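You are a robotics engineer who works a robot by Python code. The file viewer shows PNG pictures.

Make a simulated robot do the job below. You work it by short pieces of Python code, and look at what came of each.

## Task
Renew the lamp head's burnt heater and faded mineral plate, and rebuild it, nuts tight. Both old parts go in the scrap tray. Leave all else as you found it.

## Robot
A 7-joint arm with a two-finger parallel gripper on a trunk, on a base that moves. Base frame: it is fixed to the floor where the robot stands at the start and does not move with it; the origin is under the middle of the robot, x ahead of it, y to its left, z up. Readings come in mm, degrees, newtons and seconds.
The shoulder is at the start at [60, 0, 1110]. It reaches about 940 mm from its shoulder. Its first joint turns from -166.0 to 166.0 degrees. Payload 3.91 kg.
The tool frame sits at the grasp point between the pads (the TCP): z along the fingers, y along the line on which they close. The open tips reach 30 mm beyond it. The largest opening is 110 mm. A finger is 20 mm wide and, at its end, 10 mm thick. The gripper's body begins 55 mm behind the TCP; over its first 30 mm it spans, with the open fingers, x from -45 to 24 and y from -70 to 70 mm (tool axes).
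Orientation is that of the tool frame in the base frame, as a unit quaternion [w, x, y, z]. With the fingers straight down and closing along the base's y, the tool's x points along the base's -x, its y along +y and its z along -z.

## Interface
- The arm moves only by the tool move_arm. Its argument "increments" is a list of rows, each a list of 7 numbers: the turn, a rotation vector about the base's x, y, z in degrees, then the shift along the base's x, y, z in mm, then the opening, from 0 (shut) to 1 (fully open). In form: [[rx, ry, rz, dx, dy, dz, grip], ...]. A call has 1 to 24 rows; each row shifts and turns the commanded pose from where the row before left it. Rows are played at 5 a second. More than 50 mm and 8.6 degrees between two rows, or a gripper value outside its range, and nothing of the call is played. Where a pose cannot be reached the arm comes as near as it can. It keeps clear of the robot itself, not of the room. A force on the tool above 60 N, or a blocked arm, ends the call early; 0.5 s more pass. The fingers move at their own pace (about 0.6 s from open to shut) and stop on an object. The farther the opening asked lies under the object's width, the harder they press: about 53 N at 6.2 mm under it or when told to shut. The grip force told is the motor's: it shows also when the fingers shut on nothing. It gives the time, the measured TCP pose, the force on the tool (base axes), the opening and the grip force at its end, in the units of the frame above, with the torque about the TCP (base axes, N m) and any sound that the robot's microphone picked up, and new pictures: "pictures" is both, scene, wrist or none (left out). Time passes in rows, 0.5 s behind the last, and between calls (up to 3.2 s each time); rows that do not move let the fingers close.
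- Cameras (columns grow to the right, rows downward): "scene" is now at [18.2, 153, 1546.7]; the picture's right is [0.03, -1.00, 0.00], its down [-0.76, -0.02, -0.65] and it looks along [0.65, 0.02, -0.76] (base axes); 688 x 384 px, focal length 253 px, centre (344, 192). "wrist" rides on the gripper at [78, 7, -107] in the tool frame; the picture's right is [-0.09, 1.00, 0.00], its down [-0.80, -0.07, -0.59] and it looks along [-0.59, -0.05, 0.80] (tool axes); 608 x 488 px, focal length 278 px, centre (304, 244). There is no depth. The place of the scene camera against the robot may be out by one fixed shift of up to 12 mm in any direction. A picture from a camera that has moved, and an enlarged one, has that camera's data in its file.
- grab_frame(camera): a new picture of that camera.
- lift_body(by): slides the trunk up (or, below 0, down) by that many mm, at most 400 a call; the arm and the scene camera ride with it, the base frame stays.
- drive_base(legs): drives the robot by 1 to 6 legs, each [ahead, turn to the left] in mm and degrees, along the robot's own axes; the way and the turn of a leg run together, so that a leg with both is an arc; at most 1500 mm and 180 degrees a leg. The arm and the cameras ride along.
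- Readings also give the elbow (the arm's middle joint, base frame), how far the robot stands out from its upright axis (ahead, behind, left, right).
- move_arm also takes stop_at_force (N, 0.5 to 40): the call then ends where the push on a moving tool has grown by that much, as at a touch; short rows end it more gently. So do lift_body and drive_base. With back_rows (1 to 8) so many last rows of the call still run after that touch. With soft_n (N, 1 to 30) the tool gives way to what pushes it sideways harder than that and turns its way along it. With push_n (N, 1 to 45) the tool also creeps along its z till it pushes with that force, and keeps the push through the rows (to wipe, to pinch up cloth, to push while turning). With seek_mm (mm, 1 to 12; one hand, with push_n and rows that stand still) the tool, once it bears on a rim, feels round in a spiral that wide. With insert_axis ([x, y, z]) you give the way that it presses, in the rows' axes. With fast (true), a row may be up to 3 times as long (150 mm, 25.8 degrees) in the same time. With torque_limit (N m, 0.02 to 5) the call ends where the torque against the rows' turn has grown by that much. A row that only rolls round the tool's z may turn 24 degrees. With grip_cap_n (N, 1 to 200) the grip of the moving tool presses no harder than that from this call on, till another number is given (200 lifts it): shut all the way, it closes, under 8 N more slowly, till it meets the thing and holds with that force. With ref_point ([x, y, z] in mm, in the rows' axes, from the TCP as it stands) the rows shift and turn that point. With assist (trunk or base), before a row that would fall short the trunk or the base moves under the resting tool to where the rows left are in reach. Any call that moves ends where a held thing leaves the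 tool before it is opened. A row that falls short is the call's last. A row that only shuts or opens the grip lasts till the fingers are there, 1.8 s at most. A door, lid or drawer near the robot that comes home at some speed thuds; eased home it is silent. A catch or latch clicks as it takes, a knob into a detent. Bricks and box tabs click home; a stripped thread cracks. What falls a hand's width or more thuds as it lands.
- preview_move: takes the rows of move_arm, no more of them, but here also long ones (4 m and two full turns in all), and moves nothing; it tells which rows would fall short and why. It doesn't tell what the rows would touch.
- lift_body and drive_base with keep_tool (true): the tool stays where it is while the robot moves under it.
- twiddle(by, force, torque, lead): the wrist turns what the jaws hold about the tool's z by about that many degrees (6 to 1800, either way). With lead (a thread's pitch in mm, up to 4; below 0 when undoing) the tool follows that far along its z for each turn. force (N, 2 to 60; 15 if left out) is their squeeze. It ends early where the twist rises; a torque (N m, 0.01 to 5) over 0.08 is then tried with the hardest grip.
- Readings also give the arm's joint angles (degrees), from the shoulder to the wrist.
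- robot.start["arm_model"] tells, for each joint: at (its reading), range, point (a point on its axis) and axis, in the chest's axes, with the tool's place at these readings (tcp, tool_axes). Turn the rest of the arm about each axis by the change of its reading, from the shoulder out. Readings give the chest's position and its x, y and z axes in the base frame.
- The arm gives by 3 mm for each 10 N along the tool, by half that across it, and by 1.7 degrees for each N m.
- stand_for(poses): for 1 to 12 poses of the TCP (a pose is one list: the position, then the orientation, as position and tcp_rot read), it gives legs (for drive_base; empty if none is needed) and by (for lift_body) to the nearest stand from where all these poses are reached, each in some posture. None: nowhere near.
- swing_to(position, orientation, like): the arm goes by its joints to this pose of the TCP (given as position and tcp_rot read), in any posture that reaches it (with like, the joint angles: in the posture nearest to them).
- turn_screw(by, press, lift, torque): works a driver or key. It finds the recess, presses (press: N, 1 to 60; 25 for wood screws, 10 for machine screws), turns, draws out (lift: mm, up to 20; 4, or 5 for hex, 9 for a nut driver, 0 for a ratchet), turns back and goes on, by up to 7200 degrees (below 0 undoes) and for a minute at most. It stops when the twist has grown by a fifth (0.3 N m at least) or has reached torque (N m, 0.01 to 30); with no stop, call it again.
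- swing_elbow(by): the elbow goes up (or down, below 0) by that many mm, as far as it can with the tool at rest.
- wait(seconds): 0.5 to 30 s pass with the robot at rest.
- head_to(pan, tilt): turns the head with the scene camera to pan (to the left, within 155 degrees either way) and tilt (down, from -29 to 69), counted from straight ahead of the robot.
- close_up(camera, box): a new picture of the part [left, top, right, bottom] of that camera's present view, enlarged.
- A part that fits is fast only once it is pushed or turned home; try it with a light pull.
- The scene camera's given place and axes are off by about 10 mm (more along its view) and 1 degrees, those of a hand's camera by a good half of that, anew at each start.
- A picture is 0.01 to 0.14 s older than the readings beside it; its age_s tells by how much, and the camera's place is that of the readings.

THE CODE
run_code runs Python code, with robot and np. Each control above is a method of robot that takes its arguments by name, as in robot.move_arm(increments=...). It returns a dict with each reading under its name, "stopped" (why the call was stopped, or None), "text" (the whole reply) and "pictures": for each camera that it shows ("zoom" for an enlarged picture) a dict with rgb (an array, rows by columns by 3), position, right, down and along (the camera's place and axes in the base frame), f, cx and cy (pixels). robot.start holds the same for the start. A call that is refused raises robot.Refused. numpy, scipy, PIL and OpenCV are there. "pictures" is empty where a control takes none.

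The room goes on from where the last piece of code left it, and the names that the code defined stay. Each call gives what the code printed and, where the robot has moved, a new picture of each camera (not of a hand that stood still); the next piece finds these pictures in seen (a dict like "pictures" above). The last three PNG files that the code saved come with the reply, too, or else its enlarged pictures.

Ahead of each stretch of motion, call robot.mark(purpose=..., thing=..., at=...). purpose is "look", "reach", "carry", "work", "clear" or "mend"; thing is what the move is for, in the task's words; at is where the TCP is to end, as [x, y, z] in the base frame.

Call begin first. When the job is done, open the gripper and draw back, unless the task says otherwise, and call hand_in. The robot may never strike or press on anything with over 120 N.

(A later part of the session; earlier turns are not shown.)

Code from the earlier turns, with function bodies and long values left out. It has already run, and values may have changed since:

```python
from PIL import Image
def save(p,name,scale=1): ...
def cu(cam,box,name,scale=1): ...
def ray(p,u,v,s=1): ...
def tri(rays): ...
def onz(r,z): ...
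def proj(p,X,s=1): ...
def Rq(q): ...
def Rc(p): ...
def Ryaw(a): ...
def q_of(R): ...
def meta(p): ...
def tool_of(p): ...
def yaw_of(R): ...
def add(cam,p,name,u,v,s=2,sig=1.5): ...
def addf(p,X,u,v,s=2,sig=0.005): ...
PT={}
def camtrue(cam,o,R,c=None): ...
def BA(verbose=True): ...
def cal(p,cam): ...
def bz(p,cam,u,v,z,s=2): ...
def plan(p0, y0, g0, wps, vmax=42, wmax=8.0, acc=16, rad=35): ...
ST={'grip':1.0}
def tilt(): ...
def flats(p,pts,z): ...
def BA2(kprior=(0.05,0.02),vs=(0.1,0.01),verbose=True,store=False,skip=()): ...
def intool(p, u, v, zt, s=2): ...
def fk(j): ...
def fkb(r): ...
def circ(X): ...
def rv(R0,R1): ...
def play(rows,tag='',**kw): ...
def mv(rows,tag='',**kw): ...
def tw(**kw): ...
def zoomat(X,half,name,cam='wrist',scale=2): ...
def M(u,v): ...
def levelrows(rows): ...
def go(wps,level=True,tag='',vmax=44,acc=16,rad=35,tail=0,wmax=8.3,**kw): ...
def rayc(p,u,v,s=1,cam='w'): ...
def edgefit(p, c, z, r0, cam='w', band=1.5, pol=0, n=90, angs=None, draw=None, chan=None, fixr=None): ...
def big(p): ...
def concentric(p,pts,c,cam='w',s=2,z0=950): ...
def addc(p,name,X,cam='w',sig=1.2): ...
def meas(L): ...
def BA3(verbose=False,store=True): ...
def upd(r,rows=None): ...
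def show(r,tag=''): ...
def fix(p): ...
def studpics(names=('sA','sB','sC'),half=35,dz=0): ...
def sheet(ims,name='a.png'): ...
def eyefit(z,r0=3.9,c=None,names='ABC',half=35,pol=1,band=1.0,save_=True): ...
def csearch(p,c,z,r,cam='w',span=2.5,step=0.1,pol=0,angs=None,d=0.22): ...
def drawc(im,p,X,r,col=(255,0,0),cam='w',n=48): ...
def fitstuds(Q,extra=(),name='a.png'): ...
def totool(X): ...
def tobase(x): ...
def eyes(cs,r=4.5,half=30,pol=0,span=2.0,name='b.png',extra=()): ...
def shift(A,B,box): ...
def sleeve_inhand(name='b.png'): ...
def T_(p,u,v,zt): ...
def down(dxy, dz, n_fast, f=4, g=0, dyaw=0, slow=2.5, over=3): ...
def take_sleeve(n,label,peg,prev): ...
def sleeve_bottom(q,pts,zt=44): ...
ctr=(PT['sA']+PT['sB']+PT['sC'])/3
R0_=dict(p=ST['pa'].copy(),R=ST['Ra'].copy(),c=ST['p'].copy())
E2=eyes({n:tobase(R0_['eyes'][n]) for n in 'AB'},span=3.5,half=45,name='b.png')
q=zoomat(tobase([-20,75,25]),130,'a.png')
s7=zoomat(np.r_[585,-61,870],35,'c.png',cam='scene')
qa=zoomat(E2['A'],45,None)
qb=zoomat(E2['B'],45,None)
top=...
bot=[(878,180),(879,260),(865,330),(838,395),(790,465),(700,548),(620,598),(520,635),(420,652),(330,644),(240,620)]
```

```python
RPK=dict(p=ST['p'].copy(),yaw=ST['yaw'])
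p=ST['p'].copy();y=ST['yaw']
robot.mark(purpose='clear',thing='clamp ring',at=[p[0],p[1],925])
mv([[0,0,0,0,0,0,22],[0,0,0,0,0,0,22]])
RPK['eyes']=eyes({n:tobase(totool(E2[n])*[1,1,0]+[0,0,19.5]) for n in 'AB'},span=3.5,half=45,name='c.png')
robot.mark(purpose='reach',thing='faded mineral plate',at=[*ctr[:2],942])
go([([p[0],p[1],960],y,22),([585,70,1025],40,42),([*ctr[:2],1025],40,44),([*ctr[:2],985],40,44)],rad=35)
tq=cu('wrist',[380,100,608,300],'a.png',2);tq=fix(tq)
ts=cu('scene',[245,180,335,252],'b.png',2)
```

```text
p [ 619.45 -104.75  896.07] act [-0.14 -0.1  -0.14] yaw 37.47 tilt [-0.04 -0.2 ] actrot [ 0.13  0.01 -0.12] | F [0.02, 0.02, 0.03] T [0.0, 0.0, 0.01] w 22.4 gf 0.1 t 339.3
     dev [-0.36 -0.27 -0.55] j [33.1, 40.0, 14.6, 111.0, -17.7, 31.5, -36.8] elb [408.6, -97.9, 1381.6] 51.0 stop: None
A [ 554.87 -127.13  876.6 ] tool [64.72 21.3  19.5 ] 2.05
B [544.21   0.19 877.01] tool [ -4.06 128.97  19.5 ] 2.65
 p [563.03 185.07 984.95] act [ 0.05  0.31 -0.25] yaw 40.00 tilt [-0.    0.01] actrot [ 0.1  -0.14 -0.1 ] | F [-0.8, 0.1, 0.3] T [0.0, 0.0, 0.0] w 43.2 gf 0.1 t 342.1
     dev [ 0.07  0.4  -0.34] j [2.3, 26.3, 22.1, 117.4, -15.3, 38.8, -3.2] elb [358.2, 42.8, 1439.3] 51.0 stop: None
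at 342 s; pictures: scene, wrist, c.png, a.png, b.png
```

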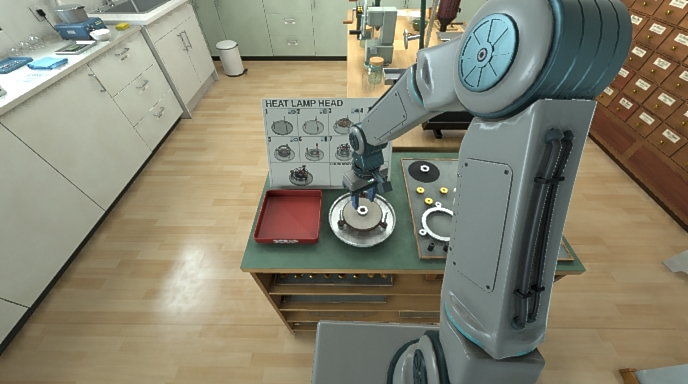

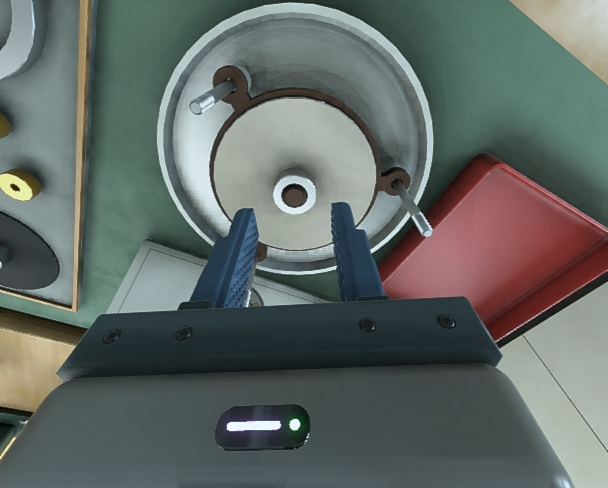

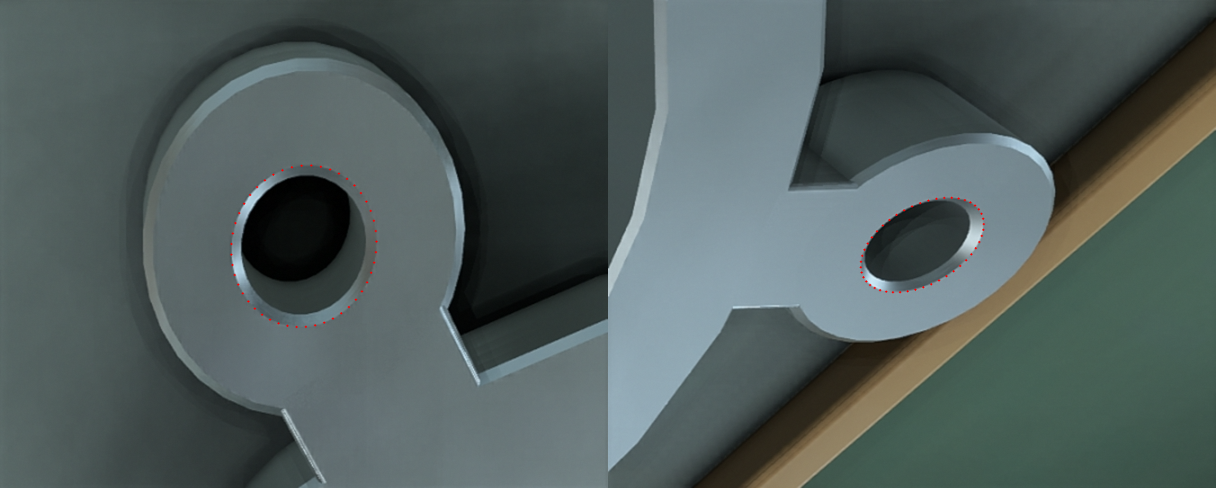

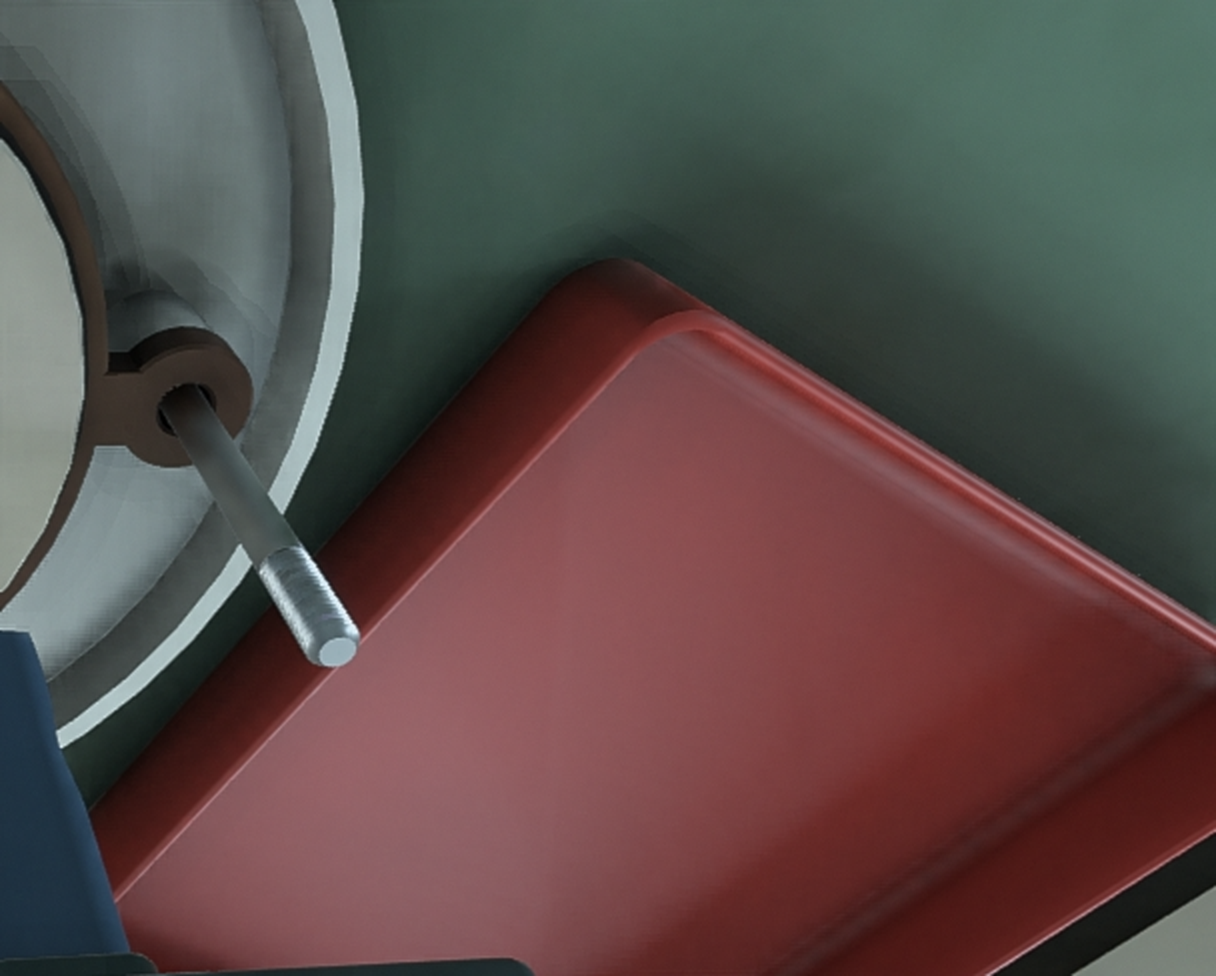

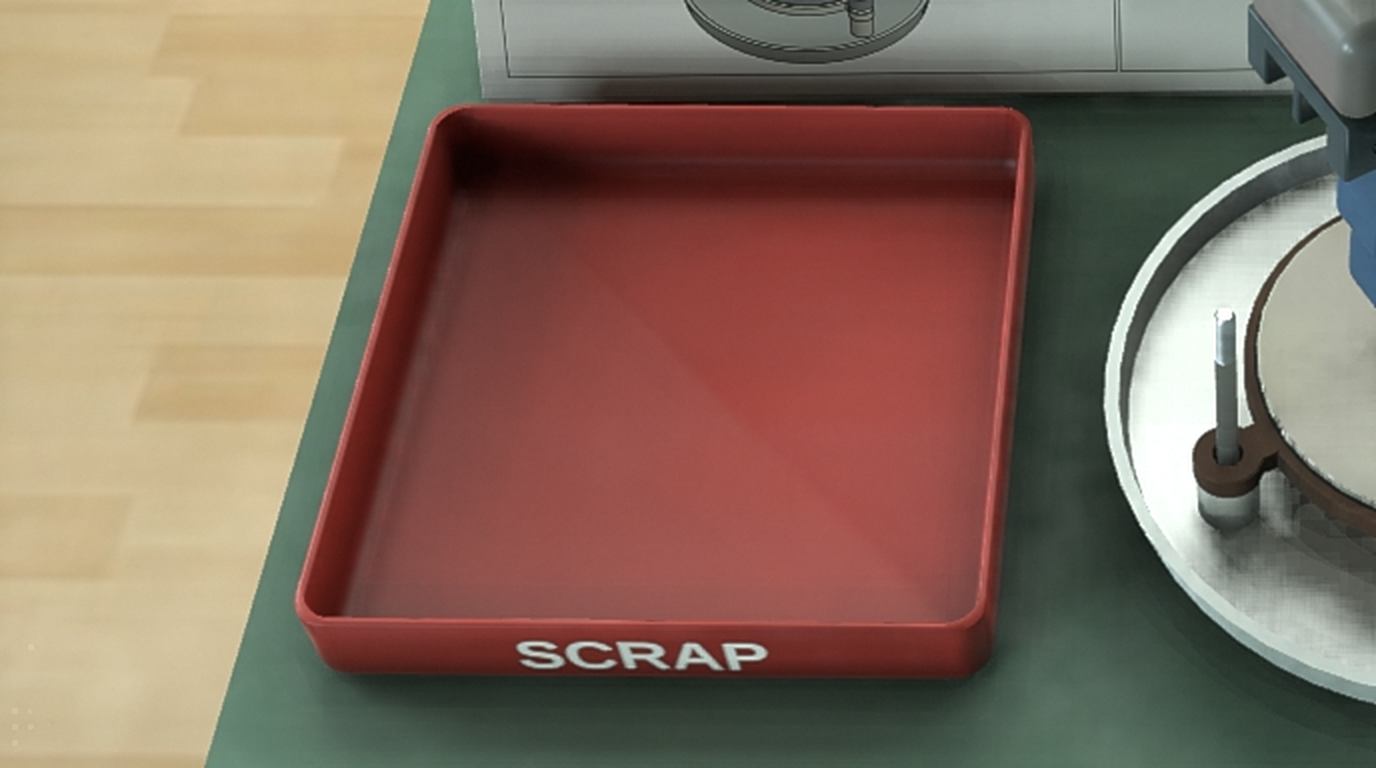

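```python
print('FR rim',tri([rayc(tq,688,320,2),rayc(ts,978,616,2,'s')]))
for z in (890,895):
    print(z,'front',[bz(ts,'s',u,v,z) for u,v in ((340,616),(940,623))],'right',[bz(ts,'s',u,v,z) for u,v in ((981,580),(1021,140))],'back',[bz(ts,'s',u,v,z) for u,v in ((480,110),(990,113))],'left',[bz(ts,'s',u,v,z) for u,v in ((306,590),(434,135))])
    print('  wrist right',[bz(tq,'w',u,v,z) for u,v in ((600,395),(150,868))],'front',[bz(tq,'w',u,v,z) for u,v in ((760,360),(1200,648))],'left',[bz(tq,'w',u,v,z) for u,v in ((1216,828),(985,975))])
print('bottom corner',tri([rayc(tq,612,258,2),rayc(ts,985,668,2,'s')]))
Wf=fix(ST['W']);q=zoomat(np.r_[ctr[:2],910],110,None);im=big(q)
for z in (908,910): print('plate',edgefit(q,ctr,z,57,pol=-1,band=3,draw=im if z==910 else None))
for z in (923,925): print('hub',edgefit(q,ctr,z,14.3,pol=-1,band=2,draw=im if z==925 else None))
Image.fromarray(im).save('a.png')
```

```text
FR rim (array([466.35, 304.85, 891.08]), [0.63, 0.63])
890 front [array([438.58, 476.18, 890.  ]), array([462.65, 314.28, 890.  ])] right [array([477.6 , 306.42, 890.  ]), array([635.15, 330.97, 890.  ])] back [array([620.19, 503.17, 890.  ]), array([644.61, 343.16, 890.  ])] left [array([444.85, 488.56, 890.  ]), array([607.88, 513.79, 890.  ])]
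  wrist right [array([481.87, 306.37, 890.  ]), array([597.91, 323.85, 890.  ])] front [array([463.69, 321.67, 890.  ]), array([447.63, 439.21, 890.  ])] left [array([465.11, 490.5 , 890.  ]), array([513.67, 497.53, 890.  ])]
895 front [array([435.97, 473.72, 895.  ]), array([459.85, 313.09, 895.  ])] right [array([474.68, 305.29, 895.  ]), array([631.  , 329.65, 895.  ])] back [array([616.16, 500.5 , 895.  ]), array([640.38, 341.74, 895.  ])] left [array([442.18, 486.  , 895.  ]), array([603.94, 511.04, 895.  ])]
  wrist right [array([482.03, 302.31, 895.  ]), array([595.23, 319.37, 895.  ])] front [array([464.29, 317.24, 895.  ]), array([448.62, 431.91, 895.  ])] left [array([465.67, 481.94, 895.  ]), array([513.05, 488.8 , 895.  ])]
bottom corner (array([464.92, 304.84, 865.79]), [0.77, 0.77])
plate (array([563.7 , 185.48, 908.  ]), np.float64(58.15258272181779), 71, 74)
plate (array([562.89, 184.99, 910.  ]), np.float64(57.52959486963977), 71, 74)
hub (array([563.56, 185.38, 923.  ]), np.float64(14.445695538505902), 72, 90)
hub (array([562.68, 184.85, 925.  ]), np.float64(14.2782029981073), 72, 90)
at 342 s; pictures: a.png
```

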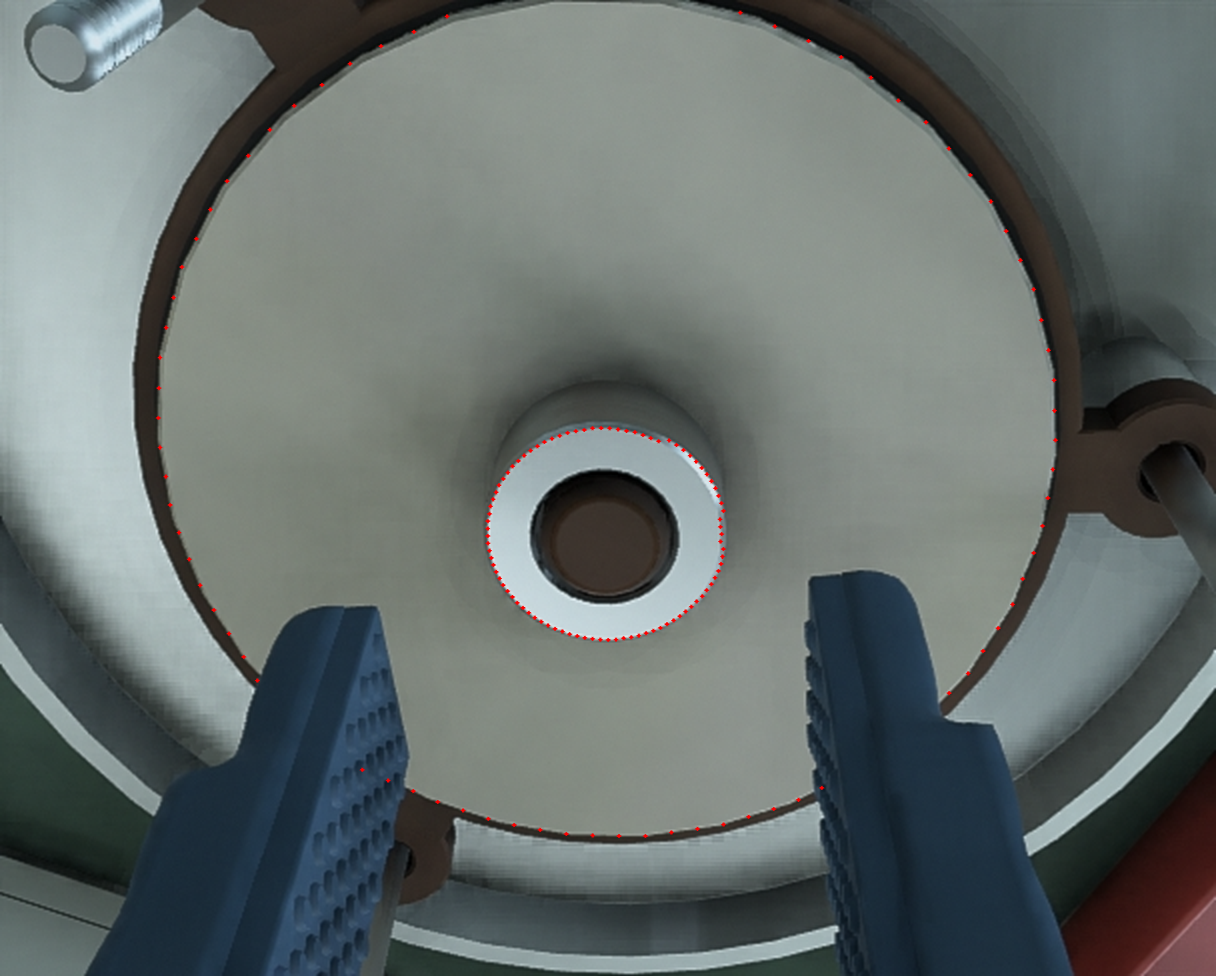

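```python
tv=np.array([0.989,0.150]);tl=np.array([-0.150,0.989])
def VL(X): return np.round([X[:2]@tv-596.8,X[:2]@tl-324],1)
print('floor left',[VL(bz(ts,'s',u,v,862)) for u,v in ((343,612),(398,400),(452,195))],'back',[VL(bz(ts,'s',u,v,z)) for u,v,z in ((900,160,867),(900,180,862))])
print('wrist left wall foot',[VL(bz(tq,'w',u,v,864)) for u,v in ((1150,715),(850,925))],'front foot',[VL(bz(tq,'w',u,v,864)) for u,v in ((800,420),(1090,600))])
print('heater R',edgefit(q,ctr,907,61.5,pol=1,band=1.5,angs=np.r_[np.linspace(-40,-5,10),np.linspace(20,110,20),np.linspace(-100,-50,10)])[:2])
TC=596.8*tv+324*tl;print(TC)
r=go([([*ctr[:2],942],40,42)],vmax=20,acc=10)
r=mv([[0,0,0,0,0,0,0]],grip_cap_n=30)
PLT=TC+28*tv+28*tl
robot.mark(purpose='carry',thing='faded mineral plate',at=[*PLT,897])
rows=plan(ST['p'],ST['yaw'],0,[([*ctr[:2],1042],40,0),([*(PLT-[0,40]),1030],40,0),([*PLT,990],40,0),([*PLT,940],40,0)],vmax=40,acc=9,rad=25)
r=play(levelrows(rows))
tq=fix(cu('wrist',[100,20,560,310],'a.png',2))
ts=cu('scene',[245,180,335,252],'b.png',2)
```

```text
floor left [array([-73.8,  92. ]), array([-0.3, 92.9]), array([80.1, 93.5])] back [array([ 91.9, -50.3]), array([ 87.7, -50.2])]
wrist left wall foot [array([-72.4,  89.9]), array([-0.8, 89.7])] front foot [array([-84.9, -35.7]), array([-84.7,  50. ])]
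heater R (array([562.84, 185.02, 907.  ]), np.float64(61.41065632892244))
[541.64 409.96]
 p [563.02 185.08 942.21] act [-0.01  0.07  0.2 ] yaw 40.05 tilt [-0.03  0.01] actrot [ 0.07 -0.02  0.1 ] | F [-0.2, 0.3, 0.0] T [-0.01, 0.02, 0.01] w 41.9 gf 0.1 t 343.4
     dev [-0.03  0.17  0.59] j [0.1, 31.2, 19.5, 118.4, -18.2, 33.2, -1.0] elb [383.2, 49.2, 1422.5] 51.0 stop: None
 p [563.01 185.13 942.31] act [-0.01  0.08  0.12] yaw 40.08 tilt [-0.05  0.02] actrot [ 0.03 -0.02  0.08] | F [-0.24, -0.08, 0.02] T [-0.02, -0.03, 0.02] w 28.9 gf 26.2 t 344.4
     dev [-0.02  0.21  0.32] j [0.1, 31.2, 19.5, 118.4, -18.2, 33.2, -1.0] elb [379.9, 51.7, 1418.9] 51.0 stop: None
 p [565.06 441.79 939.93] act [-0.58 -0.49 -0.56] yaw 40.01 tilt [-0.  0.] actrot [ 0.07 -0.04  0.16] | F [-0.7, -0.4, -2.6] T [0.01, -0.02, -0.02] w 28.9 gf 26.1 t 348.0
     dev [-0.75 -0.63 -0.73] j [-25.8, 48.4, 21.4, 85.0, -20.7, 50.4, 20.7] elb [410.9, 190.3, 1339.4] 51.0 stop: None
at 348 s; pictures: scene, wrist, a.png, b.png
```

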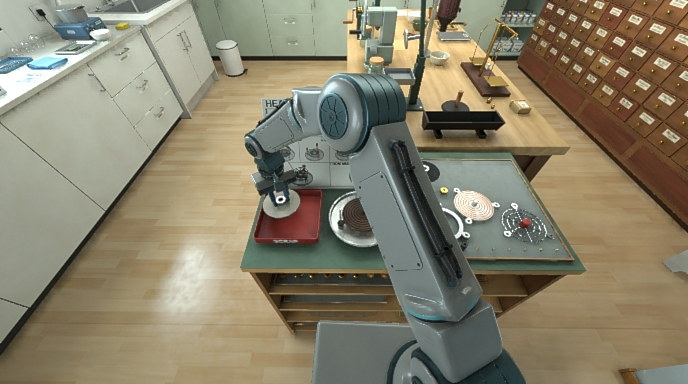

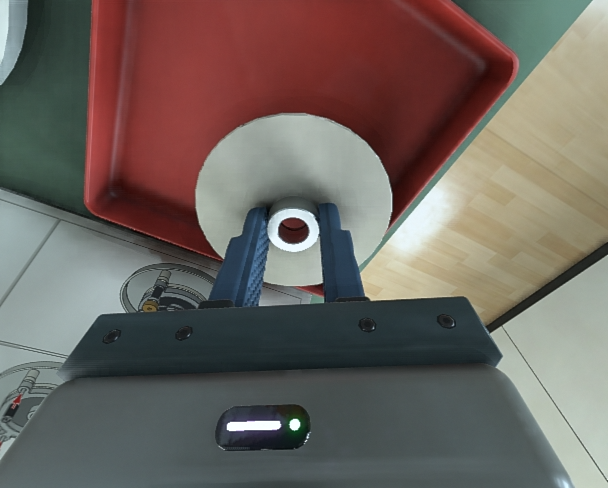

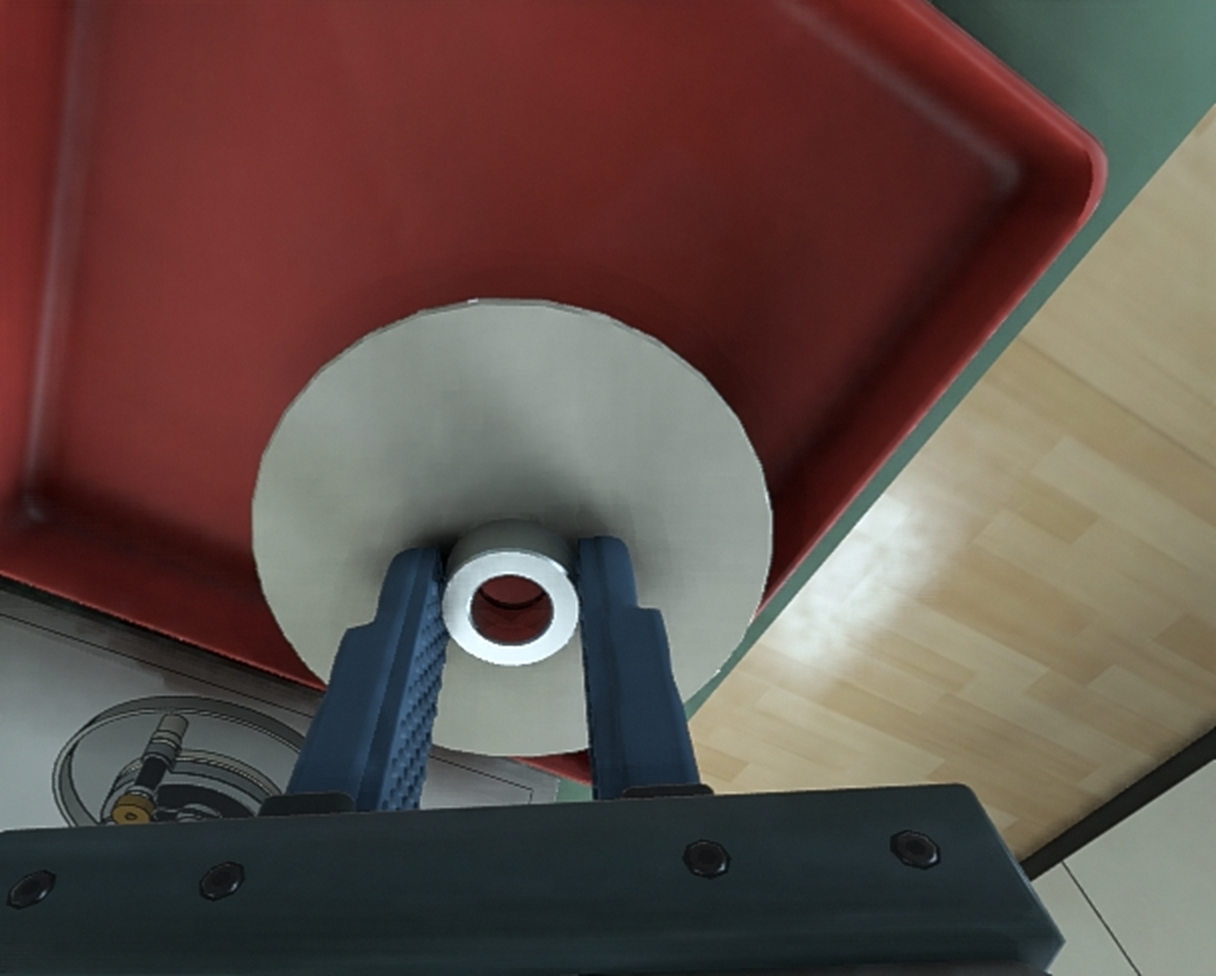

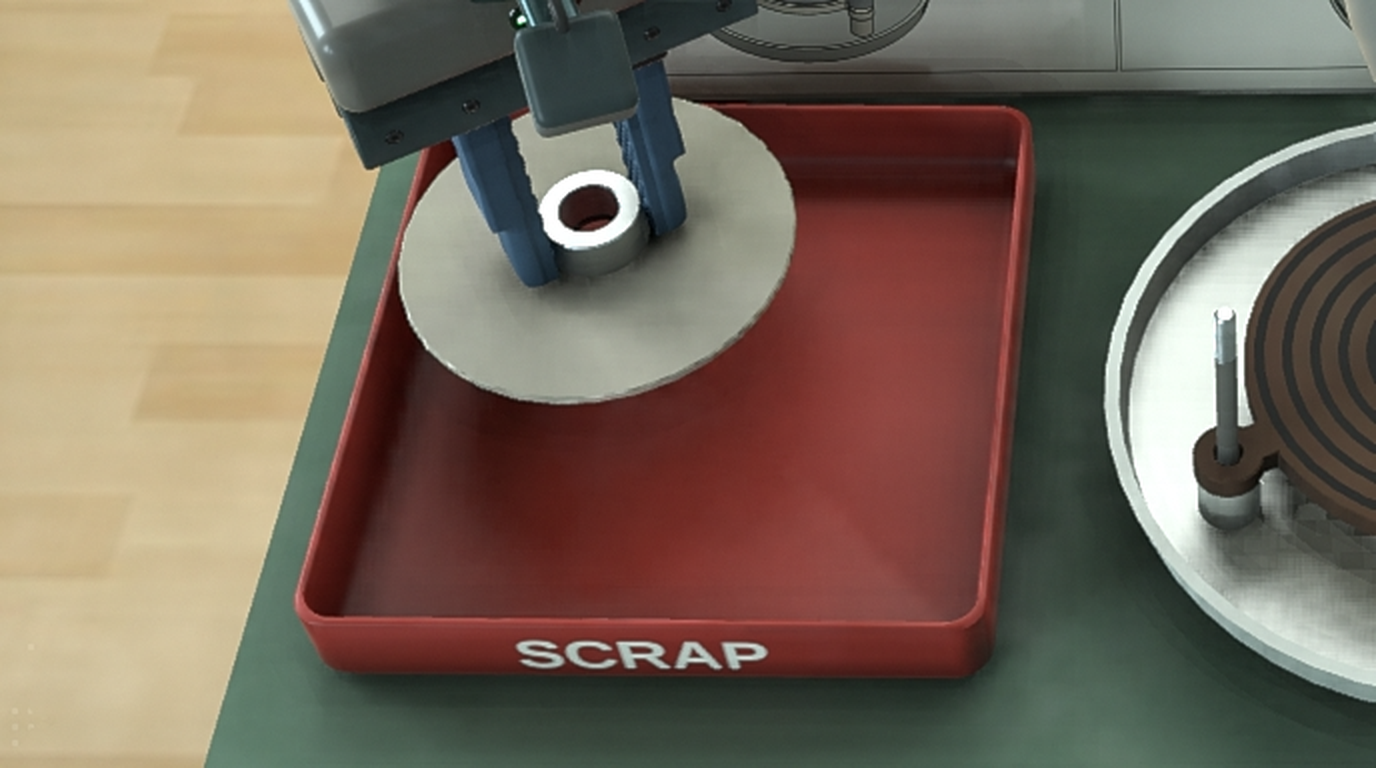

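```python
for z in (888,890,892): print(z,'left',[VL(bz(tq,'w',u,v,z)) for u,v in ((1085,210),(800,570))],'back',[VL(bz(tq,'w',u,v,z)) for u,v in ((10,572),(310,680))],'front',[VL(bz(tq,'w',u,v,z)) for u,v in ((925,10),(1075,128))])
print('fillets',[VL(bz(tq,'w',u,v,863.5)) for u,v in ((70,100),(40,420),(830,35),(990,160))])
tgt=TC+29.5*tv+29*tl
r=down(tgt-ST['p'][:2],ST['p'][2]-897.5,0,f=4,over=5)
```

```text
888 left [array([-84.6,  93.9]), array([ 3.1, 96.8])] back [array([ 95.7, -82.4]), array([95.5, -3.8])] front [array([-92.3,  45.7]), array([-92.5,  81.5])]
890 left [array([-84.2,  92.7]), array([ 2.4, 95.6])] back [array([ 93.9, -81.4]), array([93.6, -3.8])] front [array([-91.8,  45. ]), array([-92.1,  80.4])]
892 left [array([-83.8,  91.4]), array([ 1.7, 94.3])] back [array([ 92. , -80.5]), array([91.8, -3.8])] front [array([-91.3,  44.4]), array([-91.6,  79.3])]
fillets [array([ -8.7, -91.1]), array([ 65.3, -90.3]), array([-87.1,  39.7]), array([-86.5,  83.4])]
 p [567.04 442.97 898.23] act [ 0. -0.  0.] yaw 40.04 tilt [-0.02  0.02] actrot [ 0.05 -0.04  0.07] | F [-0.9, -0.1, -2.3] T [-0.03, 0.0, -0.03] w 28.9 gf 26.5 t 350.6
     dev [ 0.58 -0.09  5.73] j [-26.1, 52.6, 20.9, 84.5, -22.7, 47.0, 22.0] elb [419.7, 202.0, 1317.3] 52.0 stop: stopped in row 11: the force on the tool changed by as much as was asked; the commanded pose now lies on the row's line, as far along as the tool got
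at 351 s; pictures: scene, wrist
```

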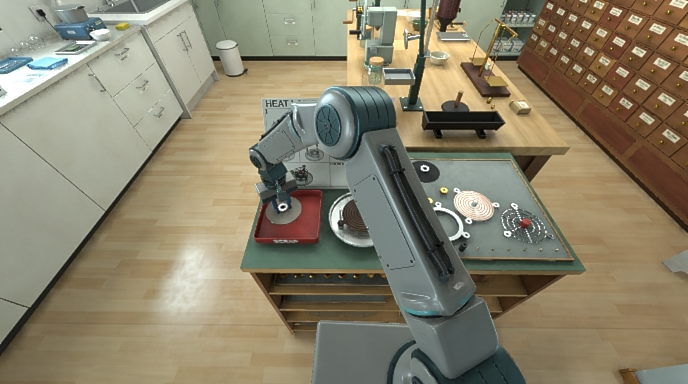

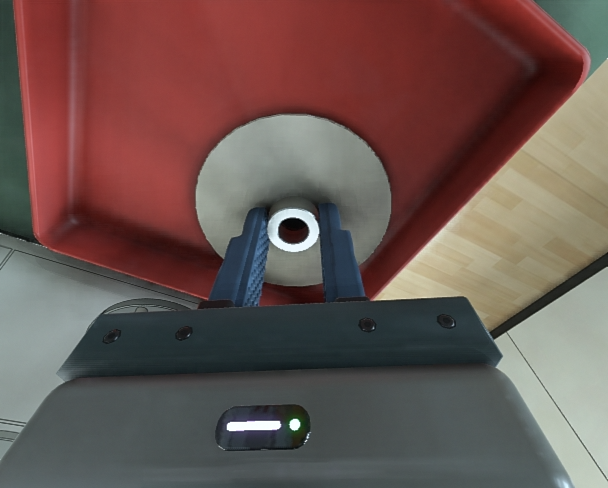

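```python
p=ST['p'].copy();y=ST['yaw']
robot.mark(purpose='clear',thing='faded mineral plate',at=[p[0],p[1],930])
mv([[0,0,0,0,0,-0.7,0],[0,0,0,0,0,0,42],[0,0,0,0,0,0,42]])
q=zoomat(tobase([0,0,19]),50,None);hubT=edgefit(q,tobase([0,0,19]),880,14.3,pol=-1,band=2);print(hubT,VL(hubT[0]))
robot.mark(purpose='reach',thing='burnt heater',at=[*ctr[:2],939.5])
go([([p[0],p[1],970],y,42),([564,330,1025],50,34),([*ctr[:2],1025],66.4,30),([*ctr[:2],975],66.4,30)],rad=35)
Q=studpics();o=fitstuds(Q,name='a.png')
q=zoomat(np.r_[ctr[:2],915],130,'b.png')
```

```text
p [566.98 442.89 896.86] act [-0.03 -0.04 -0.33] yaw 40.07 tilt [-0.02  0.02] actrot [-0.01 -0.01  0.07] | F [-0.18, -0.37, 0.2] T [-0.02, -0.02, 0.02] w 42.2 gf 0.1 t 351.4
     dev [-0.12 -0.16 -1.3 ] j [-26.2, 52.8, 20.8, 84.4, -22.8, 47.0, 22.0] elb [421.4, 204.0, 1314.6] 52.0 stop: None
(array([566.33, 442.57, 880.  ]), np.float64(14.253635552567589), 83, 90) [29.7 28.7]
 p [563.03 185.08 975.08] act [0.04 0.23 0.38] yaw 66.40 tilt [-0.01  0.01] actrot [ 0.2  -0.21 -0.06] | F [0.3, -0.1, -0.4] T [-0.01, -0.04, -0.03] w 30.1 gf 0.1 t 354.4
     dev [0.05 0.31 0.52] j [7.1, 28.3, 27.9, 117.8, -20.7, 38.3, -24.9] elb [369.4, 31.1, 1432.4] 52.0 stop: None
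sA [0.05 0.42 0.  ] 1.60
sB [0.17 0.23 0.  ] 2.86
sC [-0.03  0.23  0.  ] 2.96
at 354 s; pictures: scene, wrist, a.png, b.png
```

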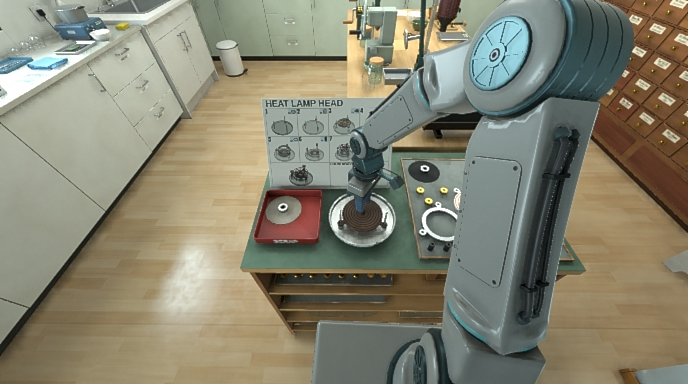

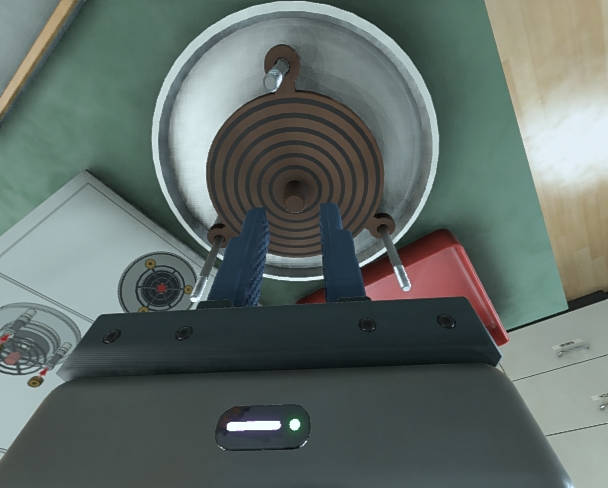

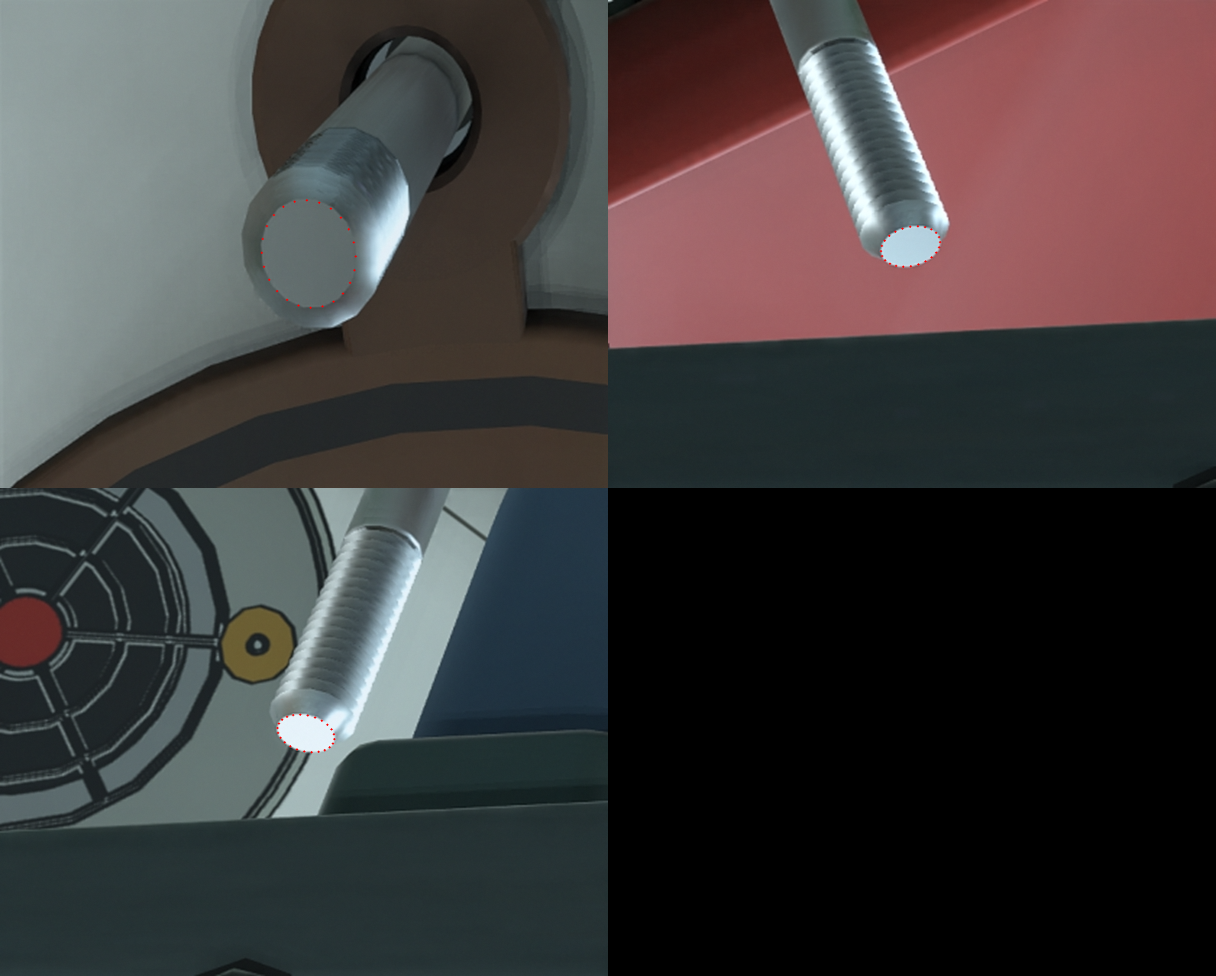

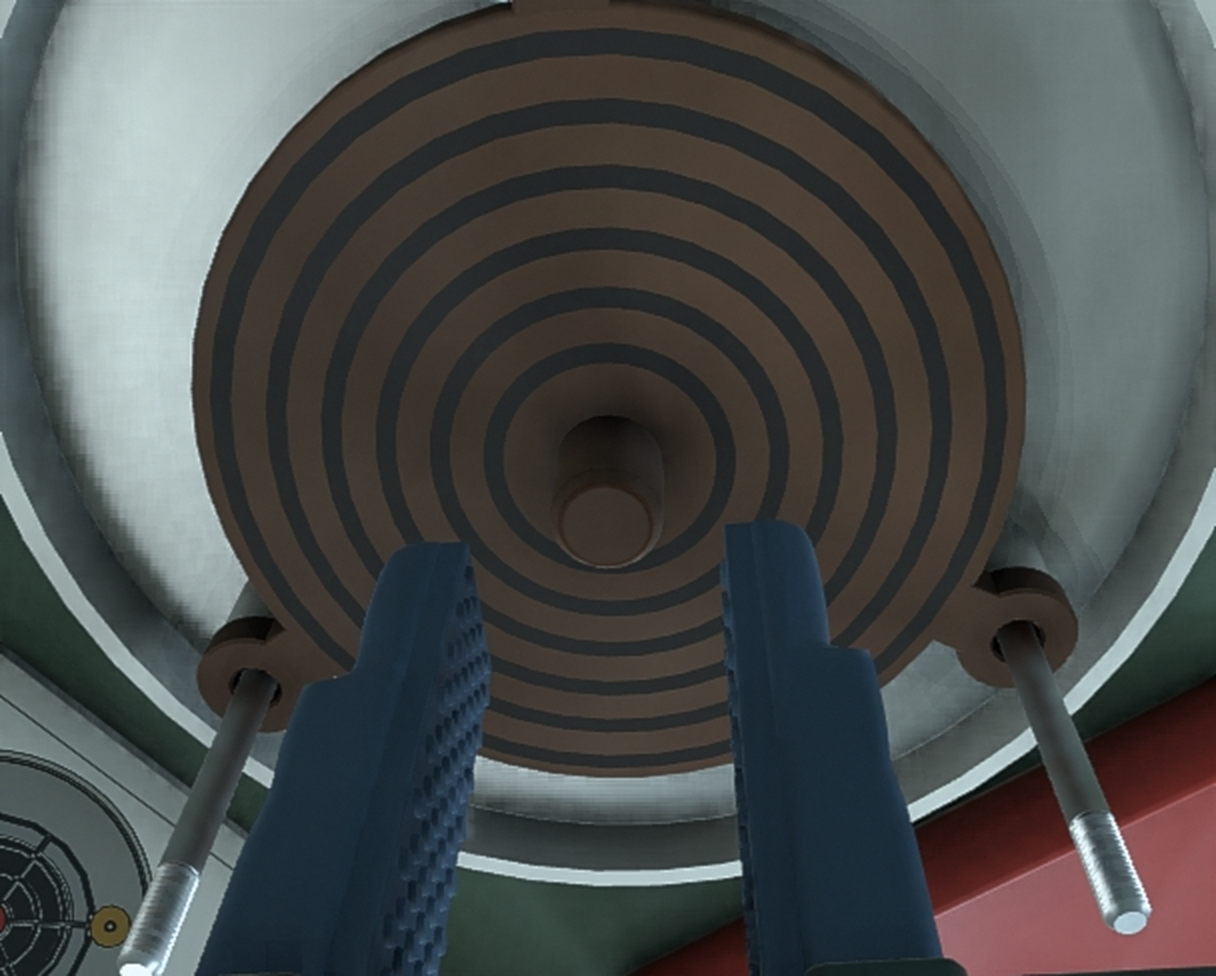

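```python
for n in ('sA','sB','sC'): addc(Q[n],n,o[n],sig=2)
c=ctr[:2]+[0.05,0.15]
r=go([([*c,939.5],66.4,28)],vmax=20,acc=10)
r=mv([[0,0,0,0,0,0,0]],grip_cap_n=35)
H0=dict(p=ST['pa'].copy(),c=ST['p'].copy())
E=eyes({n:np.r_[PT['s'+n][:2],907] for n in 'ABC'},name='a.png')
robot.mark(purpose='carry',thing='burnt heater',at=[*c,1020])
r=mv([[0,0,0,0,0,3,0]]+[[0,0,0,0,0,5,0]]*15,stop_at_force=10)
zr=907+ST['pa'][2]-H0['p'][2]
E=eyes({n:np.r_[PT['s'+n][:2],zr] for n in 'ABC'},name='b.png')
```

```text
p [562.62 185.3  939.84] act [-0.43  0.11  0.32] yaw 66.40 tilt [-0.05  0.06] actrot [ 0.11 -0.13 -0.01] | F [0.3, 0.2, -0.1] T [0.0, -0.02, -0.01] w 27.9 gf 0.2 t 355.7
     dev [-1.26  0.33  0.95] j [4.6, 32.2, 25.1, 118.7, -23.8, 33.6, -22.3] elb [391.2, 40.8, 1417.4] 52.0 stop: None
 p [562.43 185.4  939.84] act [-0.25  0.13  0.01] yaw 66.40 tilt [-0.08  0.1 ] actrot [ 0.07 -0.11 -0.  ] | F [0.22, -0.24, 0.04] T [-0.11, 0.0, 0.04] w 15.4 gf 31.5 t 356.8
     dev [-0.67  0.35  0.02] j [4.5, 32.3, 25.0, 118.7, -23.9, 33.5, -22.2] elb [391.2, 40.8, 1417.4] 52.0 stop: None
A [533.03 118.17 907.  ] tool [73.53 -0.2  32.56] 1.27
B [518.12 244.73 907.  ] tool [-36.46  64.15  32.85] 1.69
C [635.03 193.7  907.  ] tool [-36.53 -63.41  33.14] 1.60
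 p [ 562.64  185.48 1017.91] act [0.31 0.11 0.09] yaw 66.39 tilt [-0.11  0.14] actrot [ 0.07 -0.08 -0.02] | F [0.4, -0.4, -1.9] T [-0.01, -0.02, -0.02] w 15.4 gf 31.8 t 360.4
     dev [0.8  0.28 0.23] j [9.2, 23.7, 30.3, 116.1, -16.8, 44.0, -28.2] elb [343.0, 26.5, 1449.2] 52.0 stop: None
A [531.53 117.22 985.14] tool [75.37  1.46 32.52] 1.11
B [518.92 244.74 985.14] tool [-36.4   64.12  32.86] 1.67
C [635.86 193.67 985.14] tool [-36.48 -63.48  33.16] 1.42
at 360 s; pictures: scene, wrist, a.png, b.png
```

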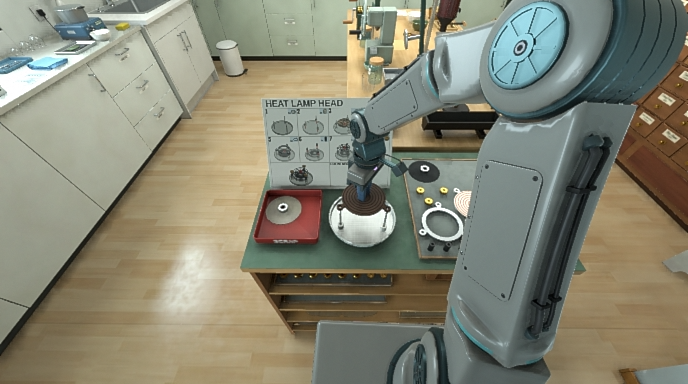

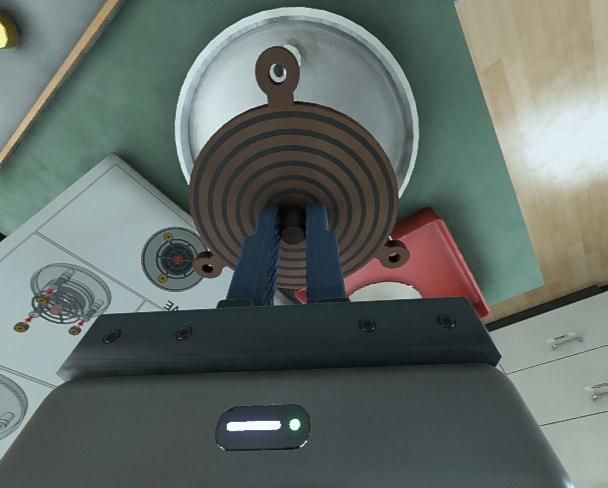

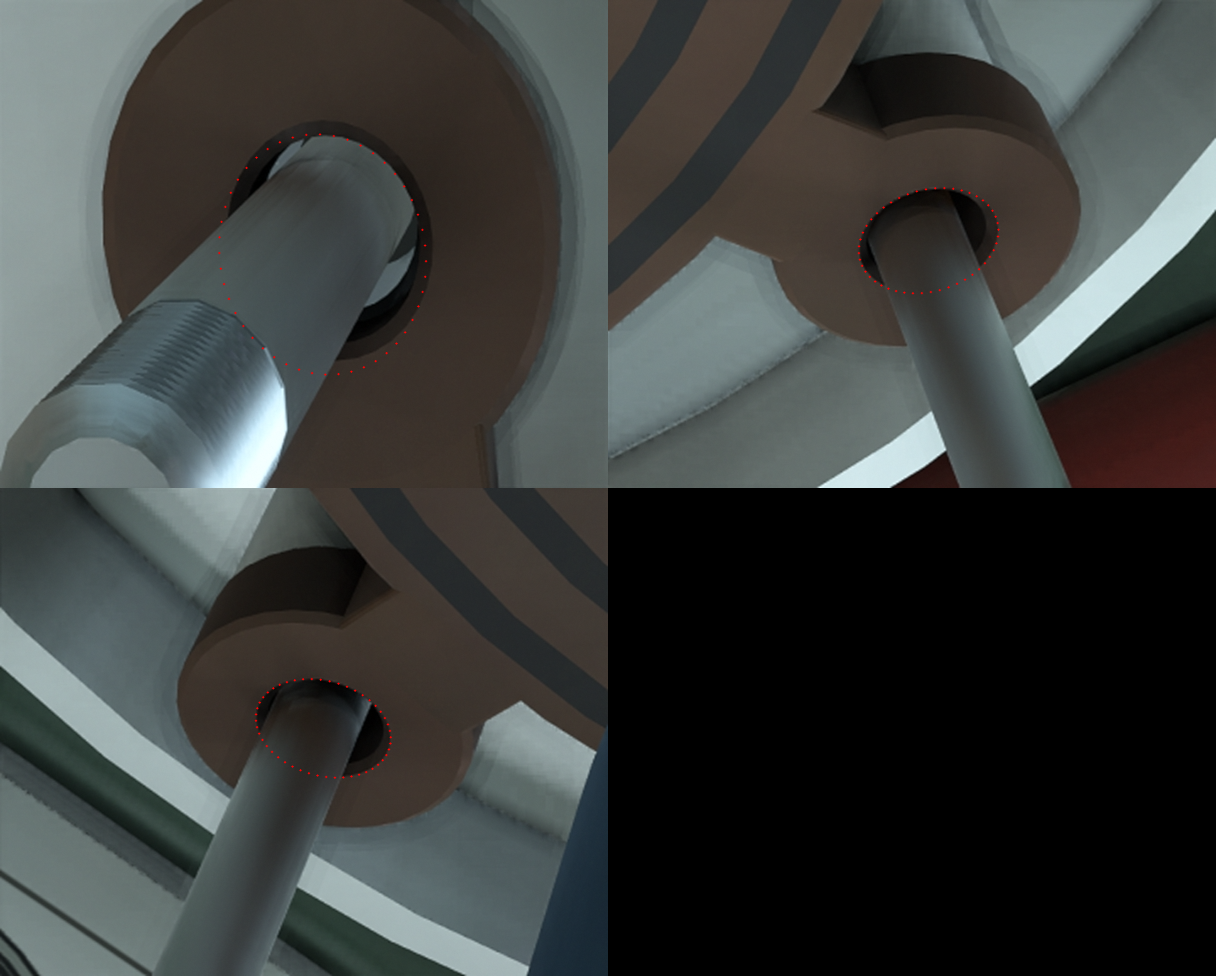

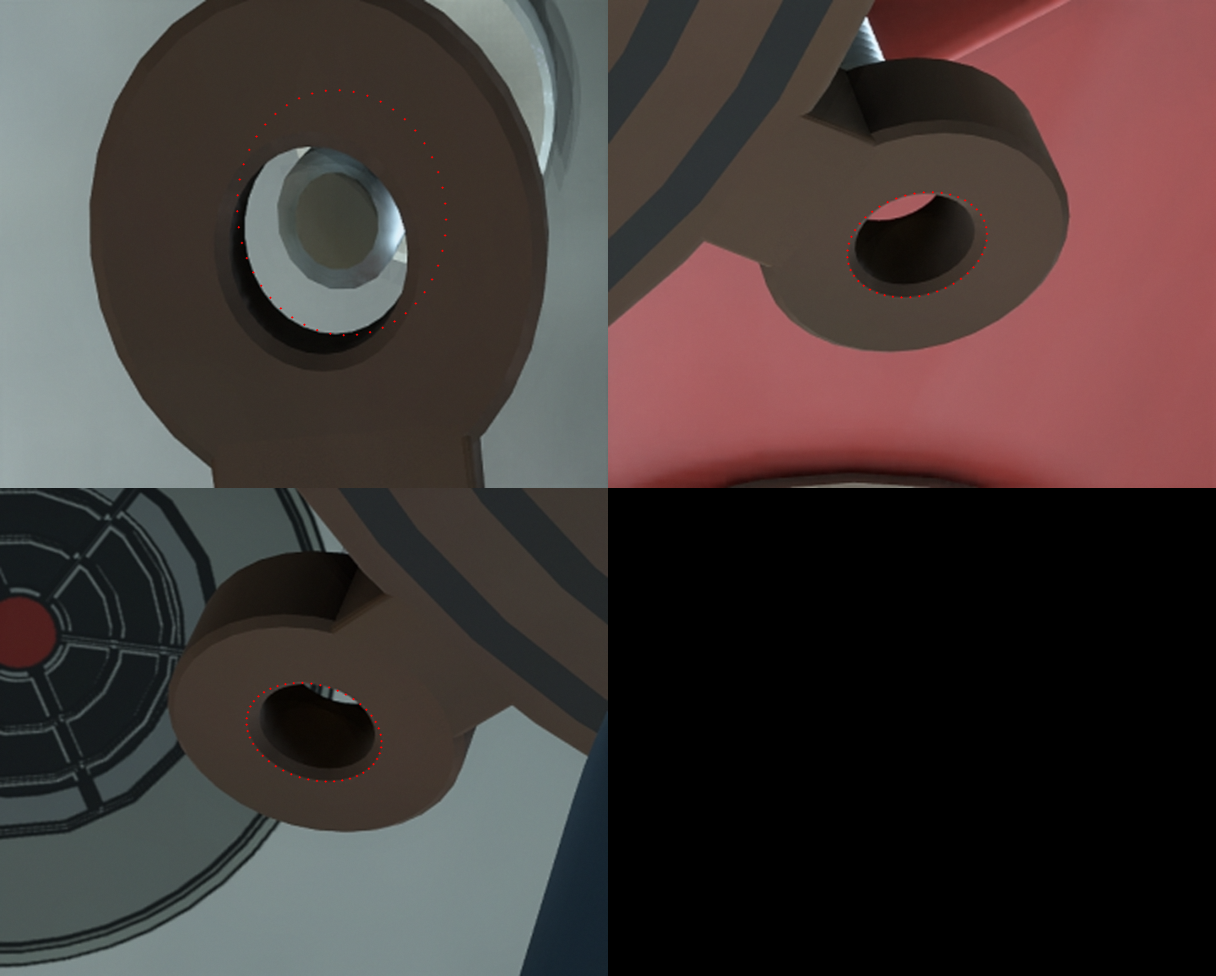

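```python
HT=TC-25*tv-26.5*tl
robot.mark(purpose='carry',thing='burnt heater',at=[*HT,906])
p=ST['p'].copy()
r=go([([p[0],p[1],1036],66.4,0),([HT[0],HT[1]-20,1030],54,0),([*HT,985],53.6,0),([*HT,940],53.6,0)],rad=25,vmax=40,acc=12)
tq=fix(cu('wrist',[100,0,560,310],'a.png',2))
ts=cu('scene',[245,180,375,252],'b.png',2)
print([VL(tobase(x)) for x in ([74,0,33],[-37,64,33],[-37,-64,33])])
```

```text
p [520.9  379.97 940.04] act [ 0.1  -0.22  0.33] yaw 53.60 tilt [-0.    0.01] actrot [ 0.02 -0.18 -0.05] | F [-0.4, -0.5, -2.8] T [0.05, 0.04, 0.01] w 15.4 gf 32.1 t 363.2
     dev [ 0.13 -0.28  0.43] j [-19.8, 40.2, 25.0, 102.9, -24.2, 42.1, 11.3] elb [394.1, 151.7, 1382.0] 52.0 stop: None
[array([-76.9, -78.9]), array([-43.5,  44.9]), array([ 47. , -45.8])]
at 363 s; pictures: scene, wrist, a.png, b.png
```

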